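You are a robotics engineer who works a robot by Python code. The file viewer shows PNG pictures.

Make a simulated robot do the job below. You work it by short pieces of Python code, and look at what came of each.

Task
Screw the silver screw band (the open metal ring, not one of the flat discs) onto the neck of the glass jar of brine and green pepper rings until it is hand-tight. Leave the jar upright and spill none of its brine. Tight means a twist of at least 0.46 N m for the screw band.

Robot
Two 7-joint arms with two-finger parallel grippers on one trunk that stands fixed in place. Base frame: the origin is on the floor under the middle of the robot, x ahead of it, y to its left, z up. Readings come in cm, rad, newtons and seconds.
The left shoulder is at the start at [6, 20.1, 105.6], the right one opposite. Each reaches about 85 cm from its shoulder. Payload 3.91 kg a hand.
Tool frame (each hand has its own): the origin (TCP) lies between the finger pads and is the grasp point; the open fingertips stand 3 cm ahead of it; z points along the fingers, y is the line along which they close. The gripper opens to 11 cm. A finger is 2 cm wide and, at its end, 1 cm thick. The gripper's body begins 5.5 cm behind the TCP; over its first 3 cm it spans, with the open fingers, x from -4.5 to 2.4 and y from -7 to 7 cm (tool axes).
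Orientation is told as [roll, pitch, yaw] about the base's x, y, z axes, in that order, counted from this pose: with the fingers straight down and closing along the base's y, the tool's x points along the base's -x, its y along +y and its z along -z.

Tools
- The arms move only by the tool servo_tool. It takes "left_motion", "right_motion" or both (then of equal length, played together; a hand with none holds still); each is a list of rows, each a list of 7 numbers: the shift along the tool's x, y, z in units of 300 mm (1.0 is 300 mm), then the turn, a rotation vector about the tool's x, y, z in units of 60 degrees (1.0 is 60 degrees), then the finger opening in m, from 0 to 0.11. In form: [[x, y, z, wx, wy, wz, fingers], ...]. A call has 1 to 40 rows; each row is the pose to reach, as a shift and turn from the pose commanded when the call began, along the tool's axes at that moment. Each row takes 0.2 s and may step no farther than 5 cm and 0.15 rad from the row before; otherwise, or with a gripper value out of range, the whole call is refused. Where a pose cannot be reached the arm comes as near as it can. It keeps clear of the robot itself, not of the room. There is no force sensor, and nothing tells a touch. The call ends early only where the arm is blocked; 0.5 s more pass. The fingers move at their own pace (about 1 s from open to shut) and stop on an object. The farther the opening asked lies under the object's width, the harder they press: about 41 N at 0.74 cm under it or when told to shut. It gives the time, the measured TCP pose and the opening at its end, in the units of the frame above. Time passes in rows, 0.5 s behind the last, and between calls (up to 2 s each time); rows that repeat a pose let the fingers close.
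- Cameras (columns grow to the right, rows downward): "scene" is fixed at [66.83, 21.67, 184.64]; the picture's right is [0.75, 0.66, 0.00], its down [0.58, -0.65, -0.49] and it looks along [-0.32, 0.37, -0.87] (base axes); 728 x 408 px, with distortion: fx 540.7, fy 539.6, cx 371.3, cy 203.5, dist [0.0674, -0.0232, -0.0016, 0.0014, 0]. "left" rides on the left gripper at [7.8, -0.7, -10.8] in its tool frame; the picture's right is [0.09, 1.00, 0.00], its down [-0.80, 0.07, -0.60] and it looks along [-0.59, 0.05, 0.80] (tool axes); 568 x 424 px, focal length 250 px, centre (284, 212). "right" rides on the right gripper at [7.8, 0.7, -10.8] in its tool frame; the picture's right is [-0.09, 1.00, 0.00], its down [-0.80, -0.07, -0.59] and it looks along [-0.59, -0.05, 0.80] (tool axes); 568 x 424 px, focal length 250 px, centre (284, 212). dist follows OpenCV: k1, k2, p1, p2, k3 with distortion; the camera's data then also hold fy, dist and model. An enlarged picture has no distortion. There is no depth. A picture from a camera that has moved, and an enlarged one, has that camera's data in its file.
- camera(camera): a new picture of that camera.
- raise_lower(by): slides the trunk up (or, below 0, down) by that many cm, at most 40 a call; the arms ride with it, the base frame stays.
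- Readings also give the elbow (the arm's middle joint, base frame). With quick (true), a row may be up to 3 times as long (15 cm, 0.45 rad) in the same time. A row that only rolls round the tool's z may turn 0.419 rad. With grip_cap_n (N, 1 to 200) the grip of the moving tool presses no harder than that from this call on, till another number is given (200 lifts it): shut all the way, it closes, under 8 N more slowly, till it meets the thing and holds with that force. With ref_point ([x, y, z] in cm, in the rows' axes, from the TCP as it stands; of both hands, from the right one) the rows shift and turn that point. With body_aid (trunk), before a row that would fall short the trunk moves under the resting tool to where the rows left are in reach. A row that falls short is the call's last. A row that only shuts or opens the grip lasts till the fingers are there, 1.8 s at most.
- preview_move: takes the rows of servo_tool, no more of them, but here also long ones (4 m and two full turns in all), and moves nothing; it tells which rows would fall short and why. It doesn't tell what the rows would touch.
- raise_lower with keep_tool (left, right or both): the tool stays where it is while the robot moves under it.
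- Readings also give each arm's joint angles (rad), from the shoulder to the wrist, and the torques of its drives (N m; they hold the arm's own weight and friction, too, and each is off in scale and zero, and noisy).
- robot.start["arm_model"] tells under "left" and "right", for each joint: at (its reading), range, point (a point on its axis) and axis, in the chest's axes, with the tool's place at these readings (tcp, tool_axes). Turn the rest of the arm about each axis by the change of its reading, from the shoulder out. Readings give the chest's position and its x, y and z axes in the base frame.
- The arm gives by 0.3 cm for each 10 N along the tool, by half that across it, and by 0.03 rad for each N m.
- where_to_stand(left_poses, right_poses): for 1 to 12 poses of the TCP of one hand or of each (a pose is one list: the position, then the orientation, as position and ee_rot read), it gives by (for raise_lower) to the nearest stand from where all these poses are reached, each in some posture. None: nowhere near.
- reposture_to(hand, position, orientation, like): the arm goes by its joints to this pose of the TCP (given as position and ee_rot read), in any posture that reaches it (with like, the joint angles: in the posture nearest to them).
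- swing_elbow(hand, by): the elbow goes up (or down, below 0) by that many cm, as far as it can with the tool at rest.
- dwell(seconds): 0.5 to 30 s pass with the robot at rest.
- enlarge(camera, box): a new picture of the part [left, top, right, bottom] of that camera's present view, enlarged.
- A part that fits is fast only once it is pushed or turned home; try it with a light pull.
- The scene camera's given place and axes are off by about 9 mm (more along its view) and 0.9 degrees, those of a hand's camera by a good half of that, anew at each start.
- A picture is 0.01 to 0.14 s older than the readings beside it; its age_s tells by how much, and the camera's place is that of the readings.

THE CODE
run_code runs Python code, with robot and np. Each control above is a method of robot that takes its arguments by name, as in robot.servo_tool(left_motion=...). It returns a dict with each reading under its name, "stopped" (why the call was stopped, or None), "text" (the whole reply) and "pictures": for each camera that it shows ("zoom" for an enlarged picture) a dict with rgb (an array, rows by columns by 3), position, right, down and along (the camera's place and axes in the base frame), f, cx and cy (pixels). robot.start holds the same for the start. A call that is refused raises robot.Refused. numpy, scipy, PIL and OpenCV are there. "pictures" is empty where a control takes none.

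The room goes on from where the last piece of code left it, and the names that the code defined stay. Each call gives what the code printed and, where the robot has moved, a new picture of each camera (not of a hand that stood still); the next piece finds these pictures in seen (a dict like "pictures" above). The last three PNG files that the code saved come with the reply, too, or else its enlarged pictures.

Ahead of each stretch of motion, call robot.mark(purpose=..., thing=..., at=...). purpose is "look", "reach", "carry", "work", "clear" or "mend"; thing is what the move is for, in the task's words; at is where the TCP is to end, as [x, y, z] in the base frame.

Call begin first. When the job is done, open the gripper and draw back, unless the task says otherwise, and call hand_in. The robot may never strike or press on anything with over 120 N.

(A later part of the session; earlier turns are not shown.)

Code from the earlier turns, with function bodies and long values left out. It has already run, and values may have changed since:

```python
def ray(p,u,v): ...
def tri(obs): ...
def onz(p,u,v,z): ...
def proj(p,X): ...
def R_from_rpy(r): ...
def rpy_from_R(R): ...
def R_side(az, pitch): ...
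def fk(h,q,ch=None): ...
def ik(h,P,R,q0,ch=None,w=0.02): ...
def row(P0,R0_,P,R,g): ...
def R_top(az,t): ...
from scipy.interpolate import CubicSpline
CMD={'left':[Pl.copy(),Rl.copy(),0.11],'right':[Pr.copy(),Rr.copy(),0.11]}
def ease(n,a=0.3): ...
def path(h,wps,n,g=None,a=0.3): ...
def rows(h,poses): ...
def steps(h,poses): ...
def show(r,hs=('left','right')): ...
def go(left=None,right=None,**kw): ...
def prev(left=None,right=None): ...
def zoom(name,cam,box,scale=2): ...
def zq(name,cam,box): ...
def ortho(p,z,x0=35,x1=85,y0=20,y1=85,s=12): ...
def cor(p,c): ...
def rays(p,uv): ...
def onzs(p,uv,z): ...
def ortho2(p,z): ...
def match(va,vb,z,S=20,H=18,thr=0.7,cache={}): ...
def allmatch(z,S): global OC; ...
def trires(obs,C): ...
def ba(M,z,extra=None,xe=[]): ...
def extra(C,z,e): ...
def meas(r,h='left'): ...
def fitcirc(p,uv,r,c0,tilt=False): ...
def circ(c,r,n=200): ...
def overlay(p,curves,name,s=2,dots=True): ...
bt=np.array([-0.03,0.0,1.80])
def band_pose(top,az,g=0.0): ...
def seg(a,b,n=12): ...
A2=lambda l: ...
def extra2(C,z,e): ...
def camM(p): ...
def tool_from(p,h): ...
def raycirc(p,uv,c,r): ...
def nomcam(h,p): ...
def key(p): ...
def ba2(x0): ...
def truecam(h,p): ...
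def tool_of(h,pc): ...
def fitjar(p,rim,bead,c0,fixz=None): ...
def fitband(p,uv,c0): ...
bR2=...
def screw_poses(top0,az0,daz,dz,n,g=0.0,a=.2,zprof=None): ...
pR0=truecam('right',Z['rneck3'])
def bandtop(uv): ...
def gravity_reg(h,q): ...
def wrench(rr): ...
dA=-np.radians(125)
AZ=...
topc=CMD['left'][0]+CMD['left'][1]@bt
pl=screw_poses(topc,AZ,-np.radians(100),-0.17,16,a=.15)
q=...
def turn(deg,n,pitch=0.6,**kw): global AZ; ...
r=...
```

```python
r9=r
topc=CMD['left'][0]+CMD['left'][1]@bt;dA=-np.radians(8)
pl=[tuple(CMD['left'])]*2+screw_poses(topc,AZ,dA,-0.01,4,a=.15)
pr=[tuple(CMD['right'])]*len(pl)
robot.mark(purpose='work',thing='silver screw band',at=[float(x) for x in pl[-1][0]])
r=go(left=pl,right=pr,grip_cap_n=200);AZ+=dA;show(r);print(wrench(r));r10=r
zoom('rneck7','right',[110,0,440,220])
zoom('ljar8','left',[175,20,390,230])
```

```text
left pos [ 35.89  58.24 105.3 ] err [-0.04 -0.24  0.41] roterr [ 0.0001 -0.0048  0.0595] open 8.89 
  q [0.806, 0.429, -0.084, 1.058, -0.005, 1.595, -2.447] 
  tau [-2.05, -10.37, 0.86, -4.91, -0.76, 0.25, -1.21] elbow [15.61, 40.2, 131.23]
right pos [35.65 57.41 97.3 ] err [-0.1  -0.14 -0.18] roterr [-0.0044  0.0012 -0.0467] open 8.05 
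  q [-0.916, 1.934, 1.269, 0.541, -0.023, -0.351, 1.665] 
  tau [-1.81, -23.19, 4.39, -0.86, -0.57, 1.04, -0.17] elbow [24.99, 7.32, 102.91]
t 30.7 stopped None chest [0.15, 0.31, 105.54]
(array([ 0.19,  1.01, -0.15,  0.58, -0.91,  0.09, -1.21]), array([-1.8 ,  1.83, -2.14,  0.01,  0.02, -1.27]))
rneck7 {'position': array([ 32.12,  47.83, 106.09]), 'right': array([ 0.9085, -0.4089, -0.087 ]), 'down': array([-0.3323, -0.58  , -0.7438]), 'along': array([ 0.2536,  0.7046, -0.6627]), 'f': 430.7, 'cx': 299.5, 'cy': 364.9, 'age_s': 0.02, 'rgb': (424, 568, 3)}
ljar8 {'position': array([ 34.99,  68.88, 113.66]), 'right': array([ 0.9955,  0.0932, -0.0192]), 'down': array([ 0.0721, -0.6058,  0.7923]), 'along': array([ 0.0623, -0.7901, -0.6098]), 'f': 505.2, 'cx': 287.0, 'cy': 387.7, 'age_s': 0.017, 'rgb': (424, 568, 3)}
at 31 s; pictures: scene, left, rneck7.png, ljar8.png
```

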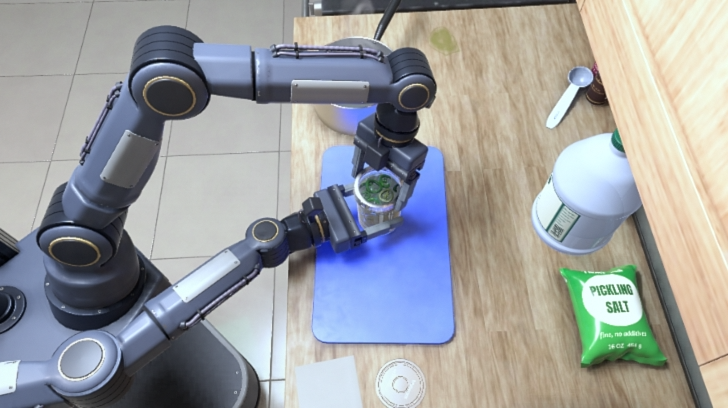

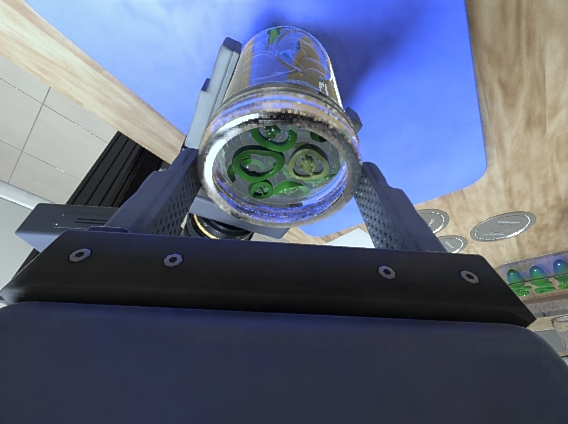

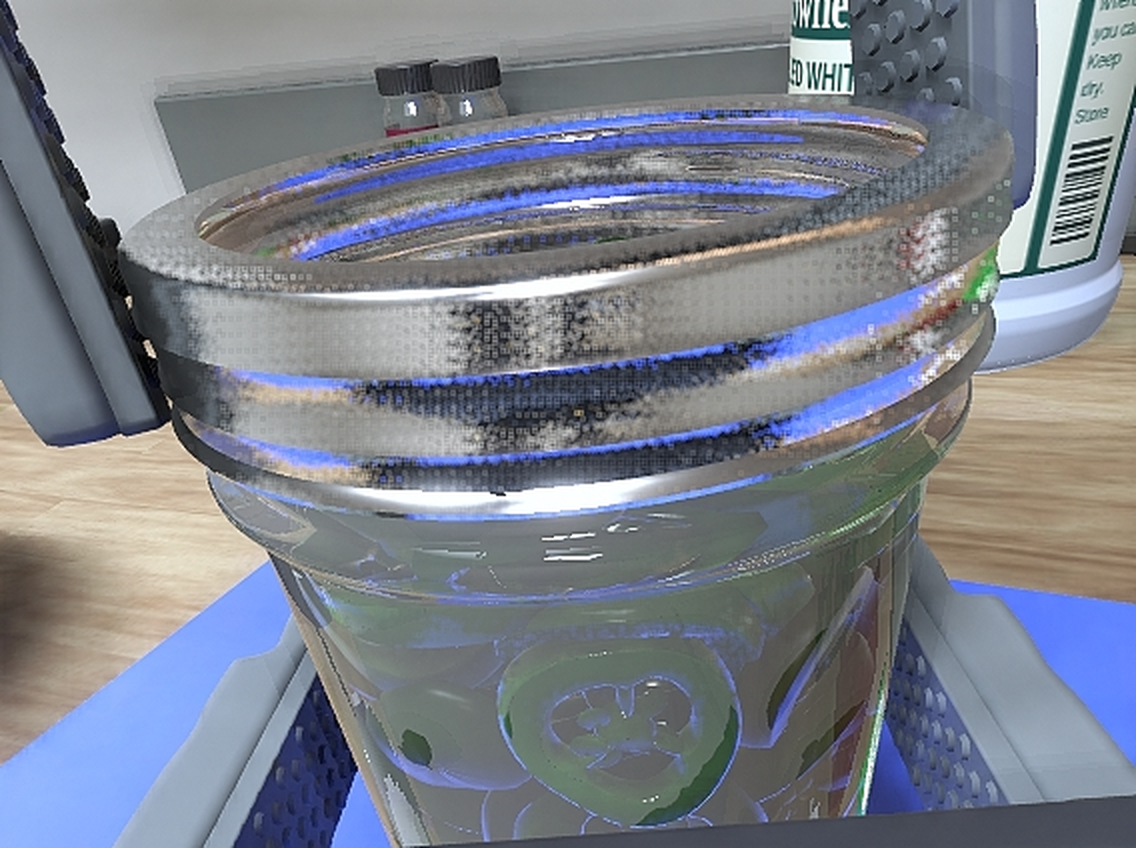

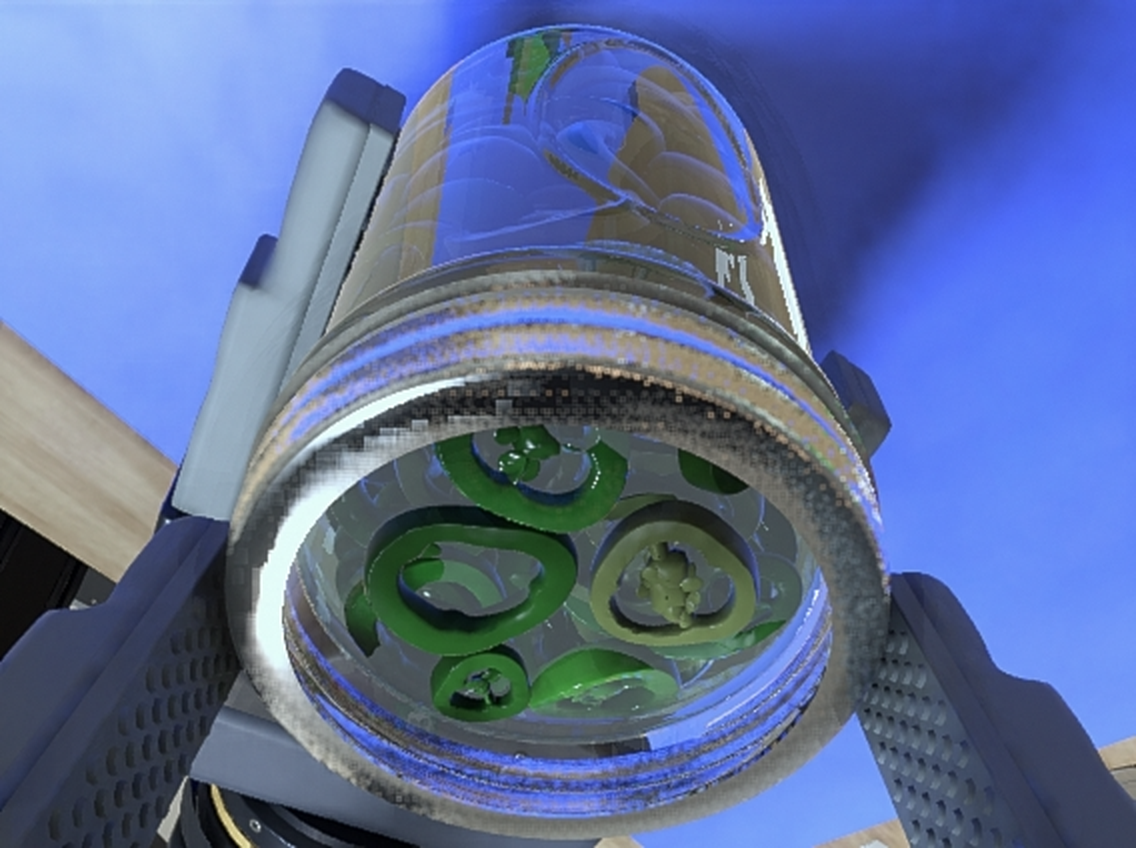

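```python
topc=CMD['left'][0]+CMD['left'][1]@bt;dA=0.08
pl=screw_poses(topc,AZ,dA,0.55,4,a=.15)
robot.mark(purpose='work',thing='silver screw band',at=[float(x) for x in pl[-1][0]])
r=go(left=pl);AZ+=dA;show(r);print(wrench(r));r11=r
zoom('rneck8','right',[110,0,440,220])
```

```text
left pos [ 35.85  58.29 105.41] err [-0.04 -0.19 -0.03] roterr [-0.0007 -0.      0.0172] open 8.89 
  q [0.806, 0.421, -0.089, 1.066, 0.002, 1.59, -2.414] 
  tau [-2.22, -13.86, 1.17, -7.43, 0.11, 0.85, -0.38] elbow [15.35, 40.14, 131.31]
right pos [35.67 57.39 97.49] err [-0.08 -0.16  0.01] roterr [-0.0037  0.0028 -0.0127] open 8.05 
  q [-0.897, 1.929, 1.269, 0.553, -0.031, -0.307, 1.665] 
  tau [-2.13, -19.65, 4.09, -1.51, -0.13, 0.41, -0.22] elbow [25.56, 7.35, 103.2]
t 32.0 stopped None chest [0.21, 0.53, 105.53]
(array([-0.  , -2.53,  0.17, -1.94, -0.03,  0.69, -0.38]), array([-1.24,  1.48,  6.68, -0.38,  0.08, -0.43]))
rneck8 {'position': array([ 32.43,  47.59, 106.07]), 'right': array([ 0.9224, -0.3757, -0.0889]), 'down': array([-0.3124, -0.5911, -0.7437]), 'along': array([ 0.2269,  0.7138, -0.6626]), 'f': 430.7, 'cx': 299.5, 'cy': 364.9, 'age_s': 0.036, 'rgb': (424, 568, 3)}
at 32 s; pictures: scene, rneck8.png
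```

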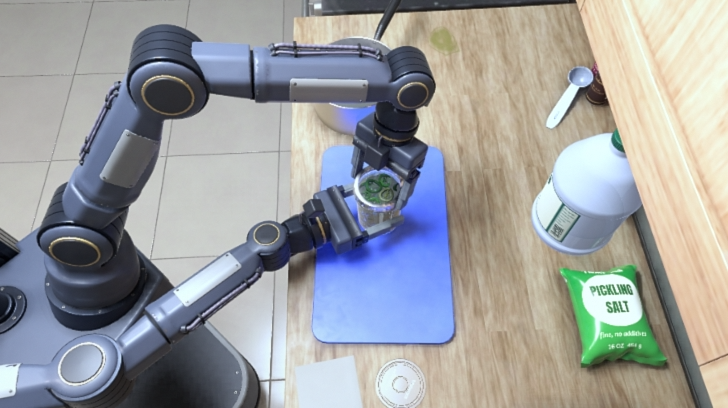

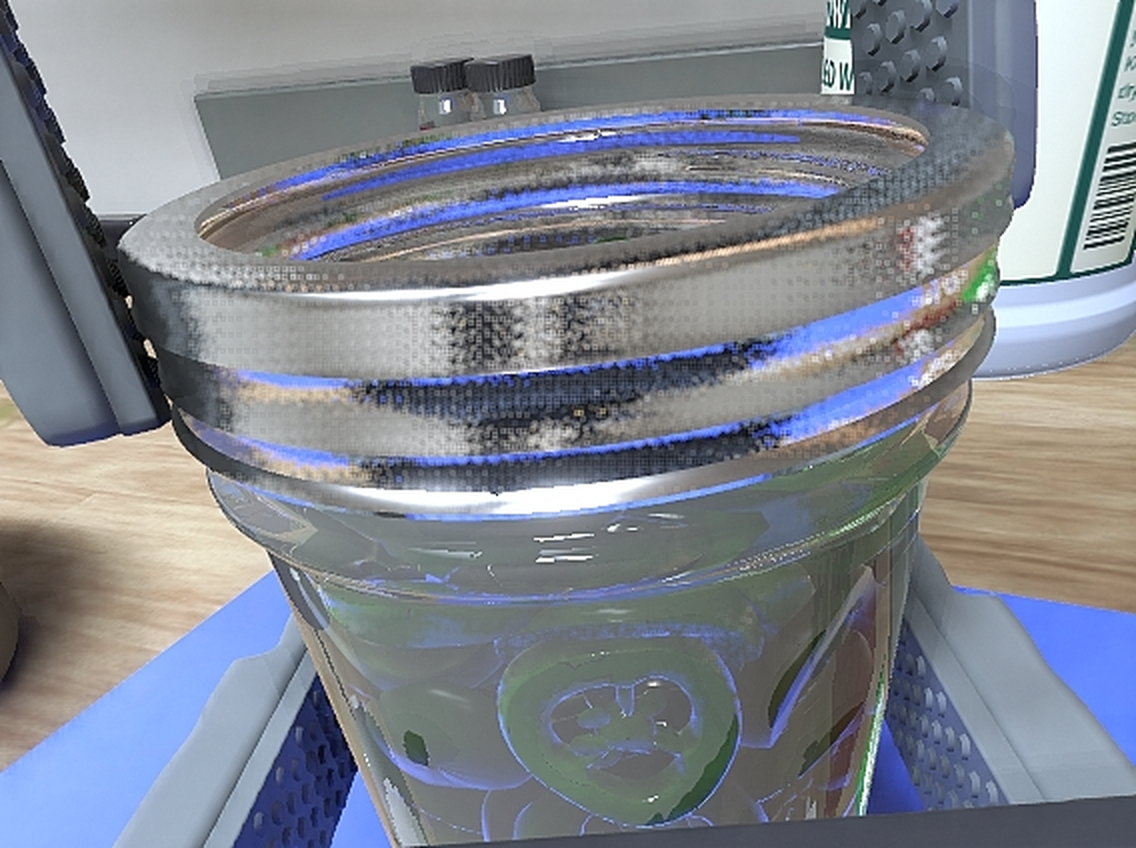

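```python
PL0,RL0,_=CMD['left'];PR0,RR0,_=CMD['right']
Pd=PL0-[0,0,0.35]
pl=[(Pd,RL0,0.0),(Pd,RL0,0.11)];pr=[(PR0,RR0,0.0)]*2
pl.append((Pd,RL0,.11));pr.append((PR0,RR0,.11))
n=10;s_=ease(n,.3)
csl=CubicSpline([0,.4,1],[Pd,Pd+[0,0,5],Pd+[-2,-3,12]],bc_type='natural')
pl+=[(csl(s),RL0,.11) for s in s_]
pr+=[(PR0-RR0[:,2]*13*s,RR0,.11) for s in s_]
if prev(left=pl,right=pr):
    robot.mark(purpose='clear',thing='silver screw band and glass jar',at=[float(x) for x in pl[-1][0]])
    r=go(left=pl,right=pr);show(r)
    zoom('fin_r','right',[190,0,380,200]);zoom('fin_s','scene',[330,150,440,250])
```

```text
steps (np.float64(1.7271700654777271), 0.0)
steps (np.float64(1.6934139224677014), 0.0)
every row is in reach
left pos [ 33.78  55.39 117.4 ] err [-0.11 -0.09  0.31] roterr [ 0.0003 -0.0029  0.002 ] open 10.98 
  q [0.738, 0.284, -0.068, 0.918, -0.026, 1.88, -2.356] 
  tau [-1.91, -9.32, 0.92, -5.33, 0.2, 0.18, -0.02] elbow [13.12, 37.26, 133.81]
right pos [30.88 45.28 98.56] err [-0.23 -0.18 -0.05] roterr [-0.0053  0.0016  0.0033] open 10.94 
  q [-0.489, 1.81, 1.185, 1.407, -0.016, -0.738, 1.6] 
  tau [-3.26, -16.71, 7.56, -0.17, -0.76, 0.17, 0.01] elbow [34.97, -2.92, 103.38]
t 36.2 stopped None chest [0.17, 0.21, 105.62]
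fin_r {'position': array([ 27.9 ,  35.47, 107.31]), 'right': array([ 0.9277, -0.3629, -0.0881]), 'down': array([-0.3038, -0.5961, -0.7432]), 'along': array([ 0.2172,  0.7163, -0.6632]), 'f': 530.4, 'cx': 281.9, 'cy': 449.4, 'age_s': 0.017, 'rgb': (424, 568, 3)}
fin_s {'position': array([ 66.83,  21.67, 184.64]), 'right': array([0.7476, 0.6641, 0.    ]), 'down': array([ 0.5792, -0.652 , -0.4893]), 'along': array([-0.3249,  0.3658, -0.8721]), 'f': 2206.0, 'cx': 308.3, 'cy': 218.5, 'age_s': 0.11, 'rgb': (409, 728, 3)}
at 36 s; pictures: scene, right, left, fin_r.png, fin_s.png
```

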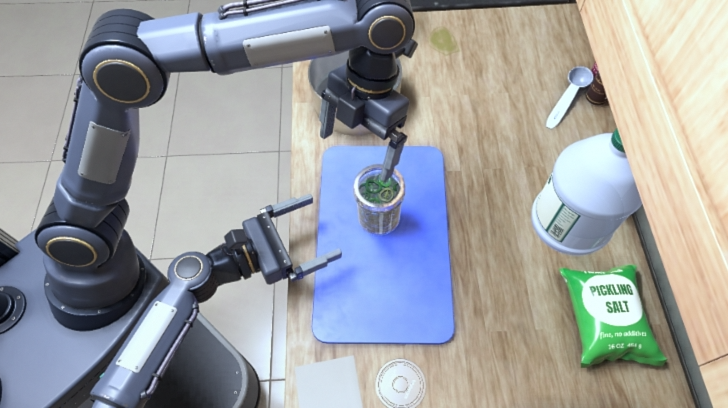

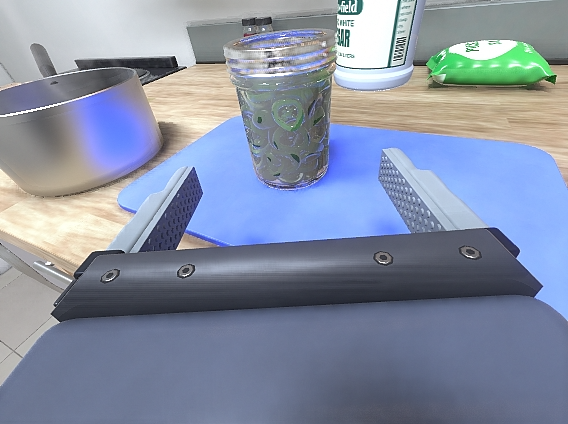

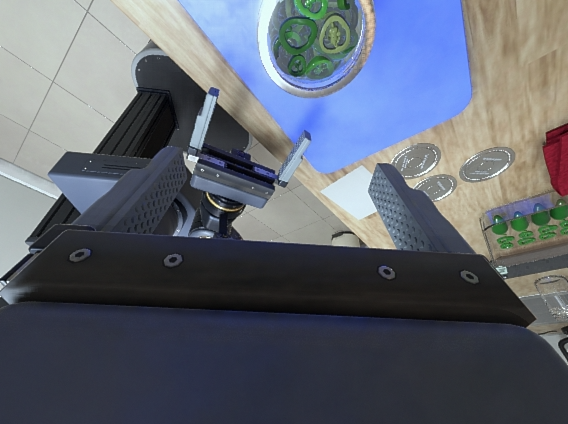

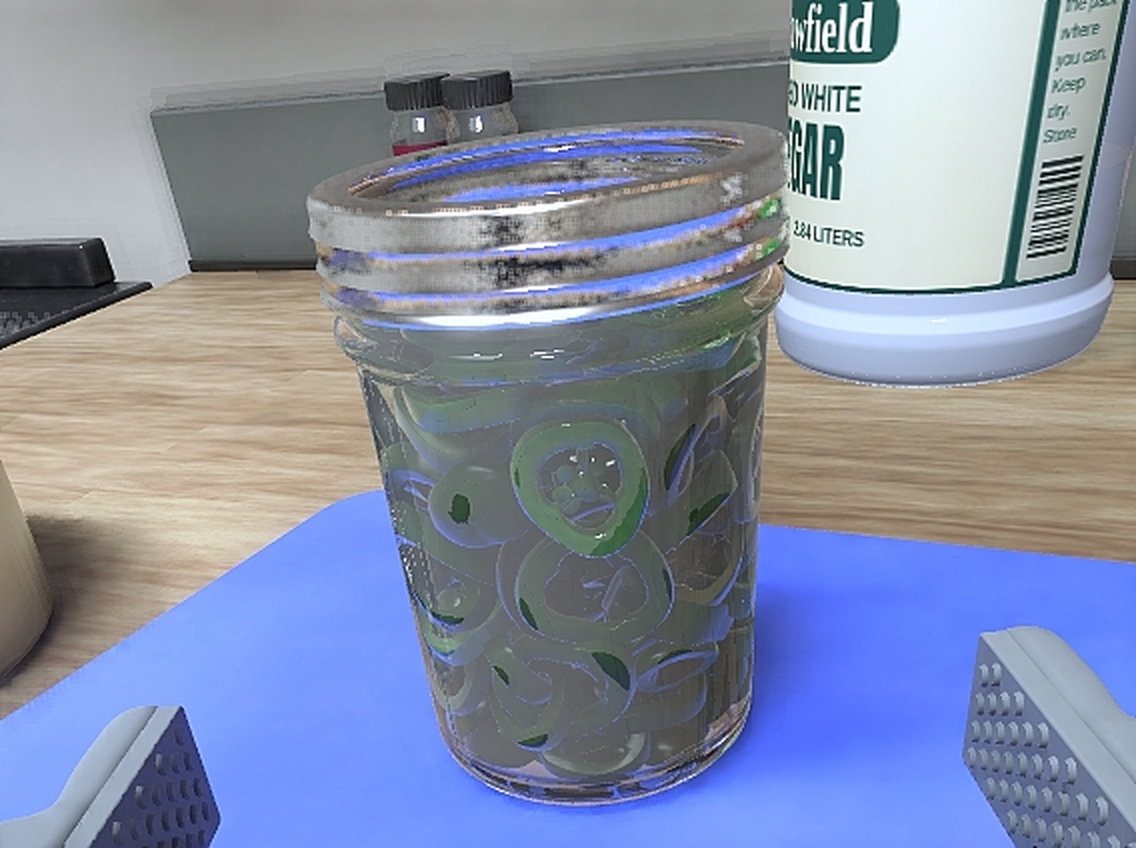

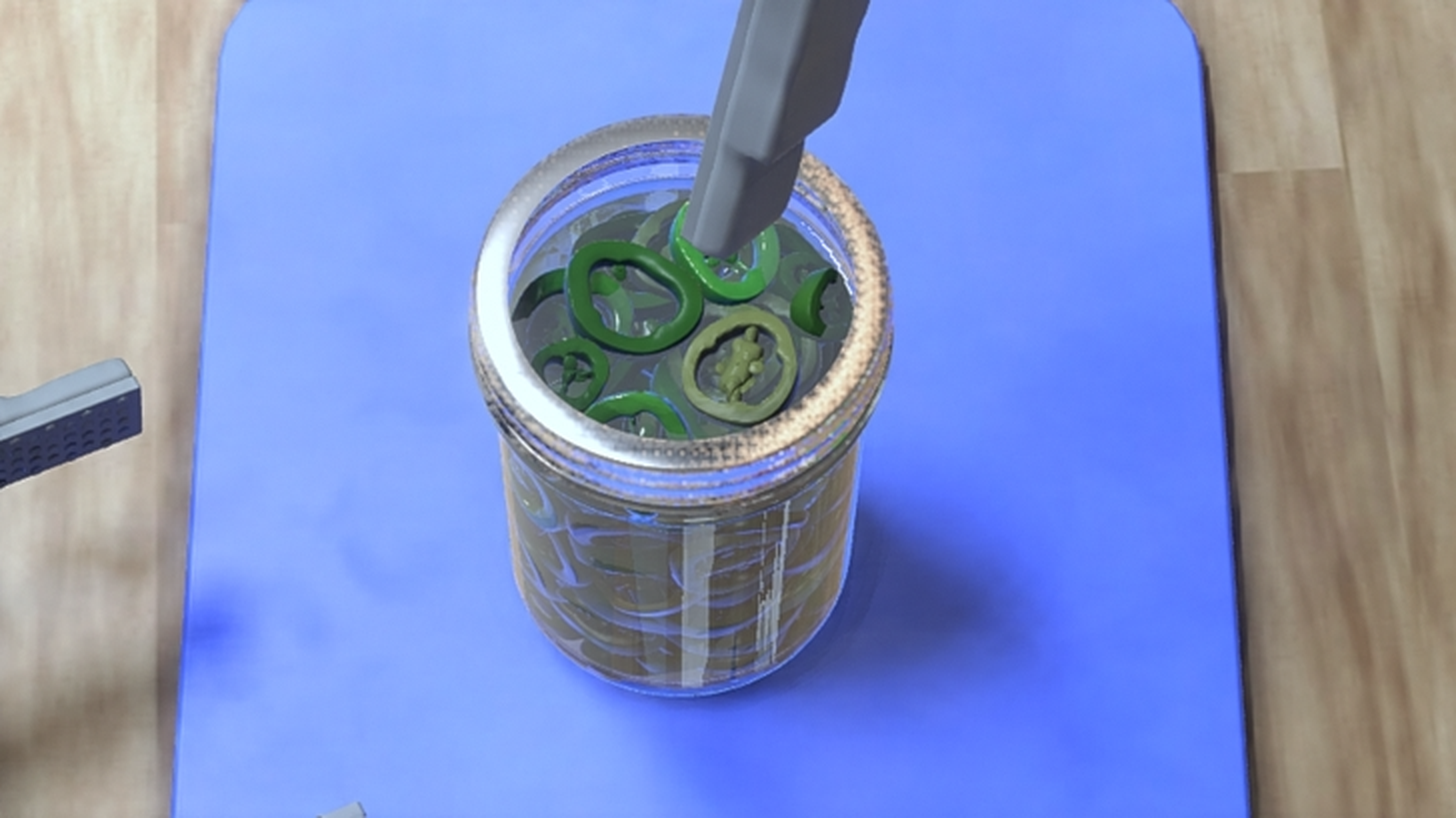

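Request:
hand_in()

```text
Handed in.
```

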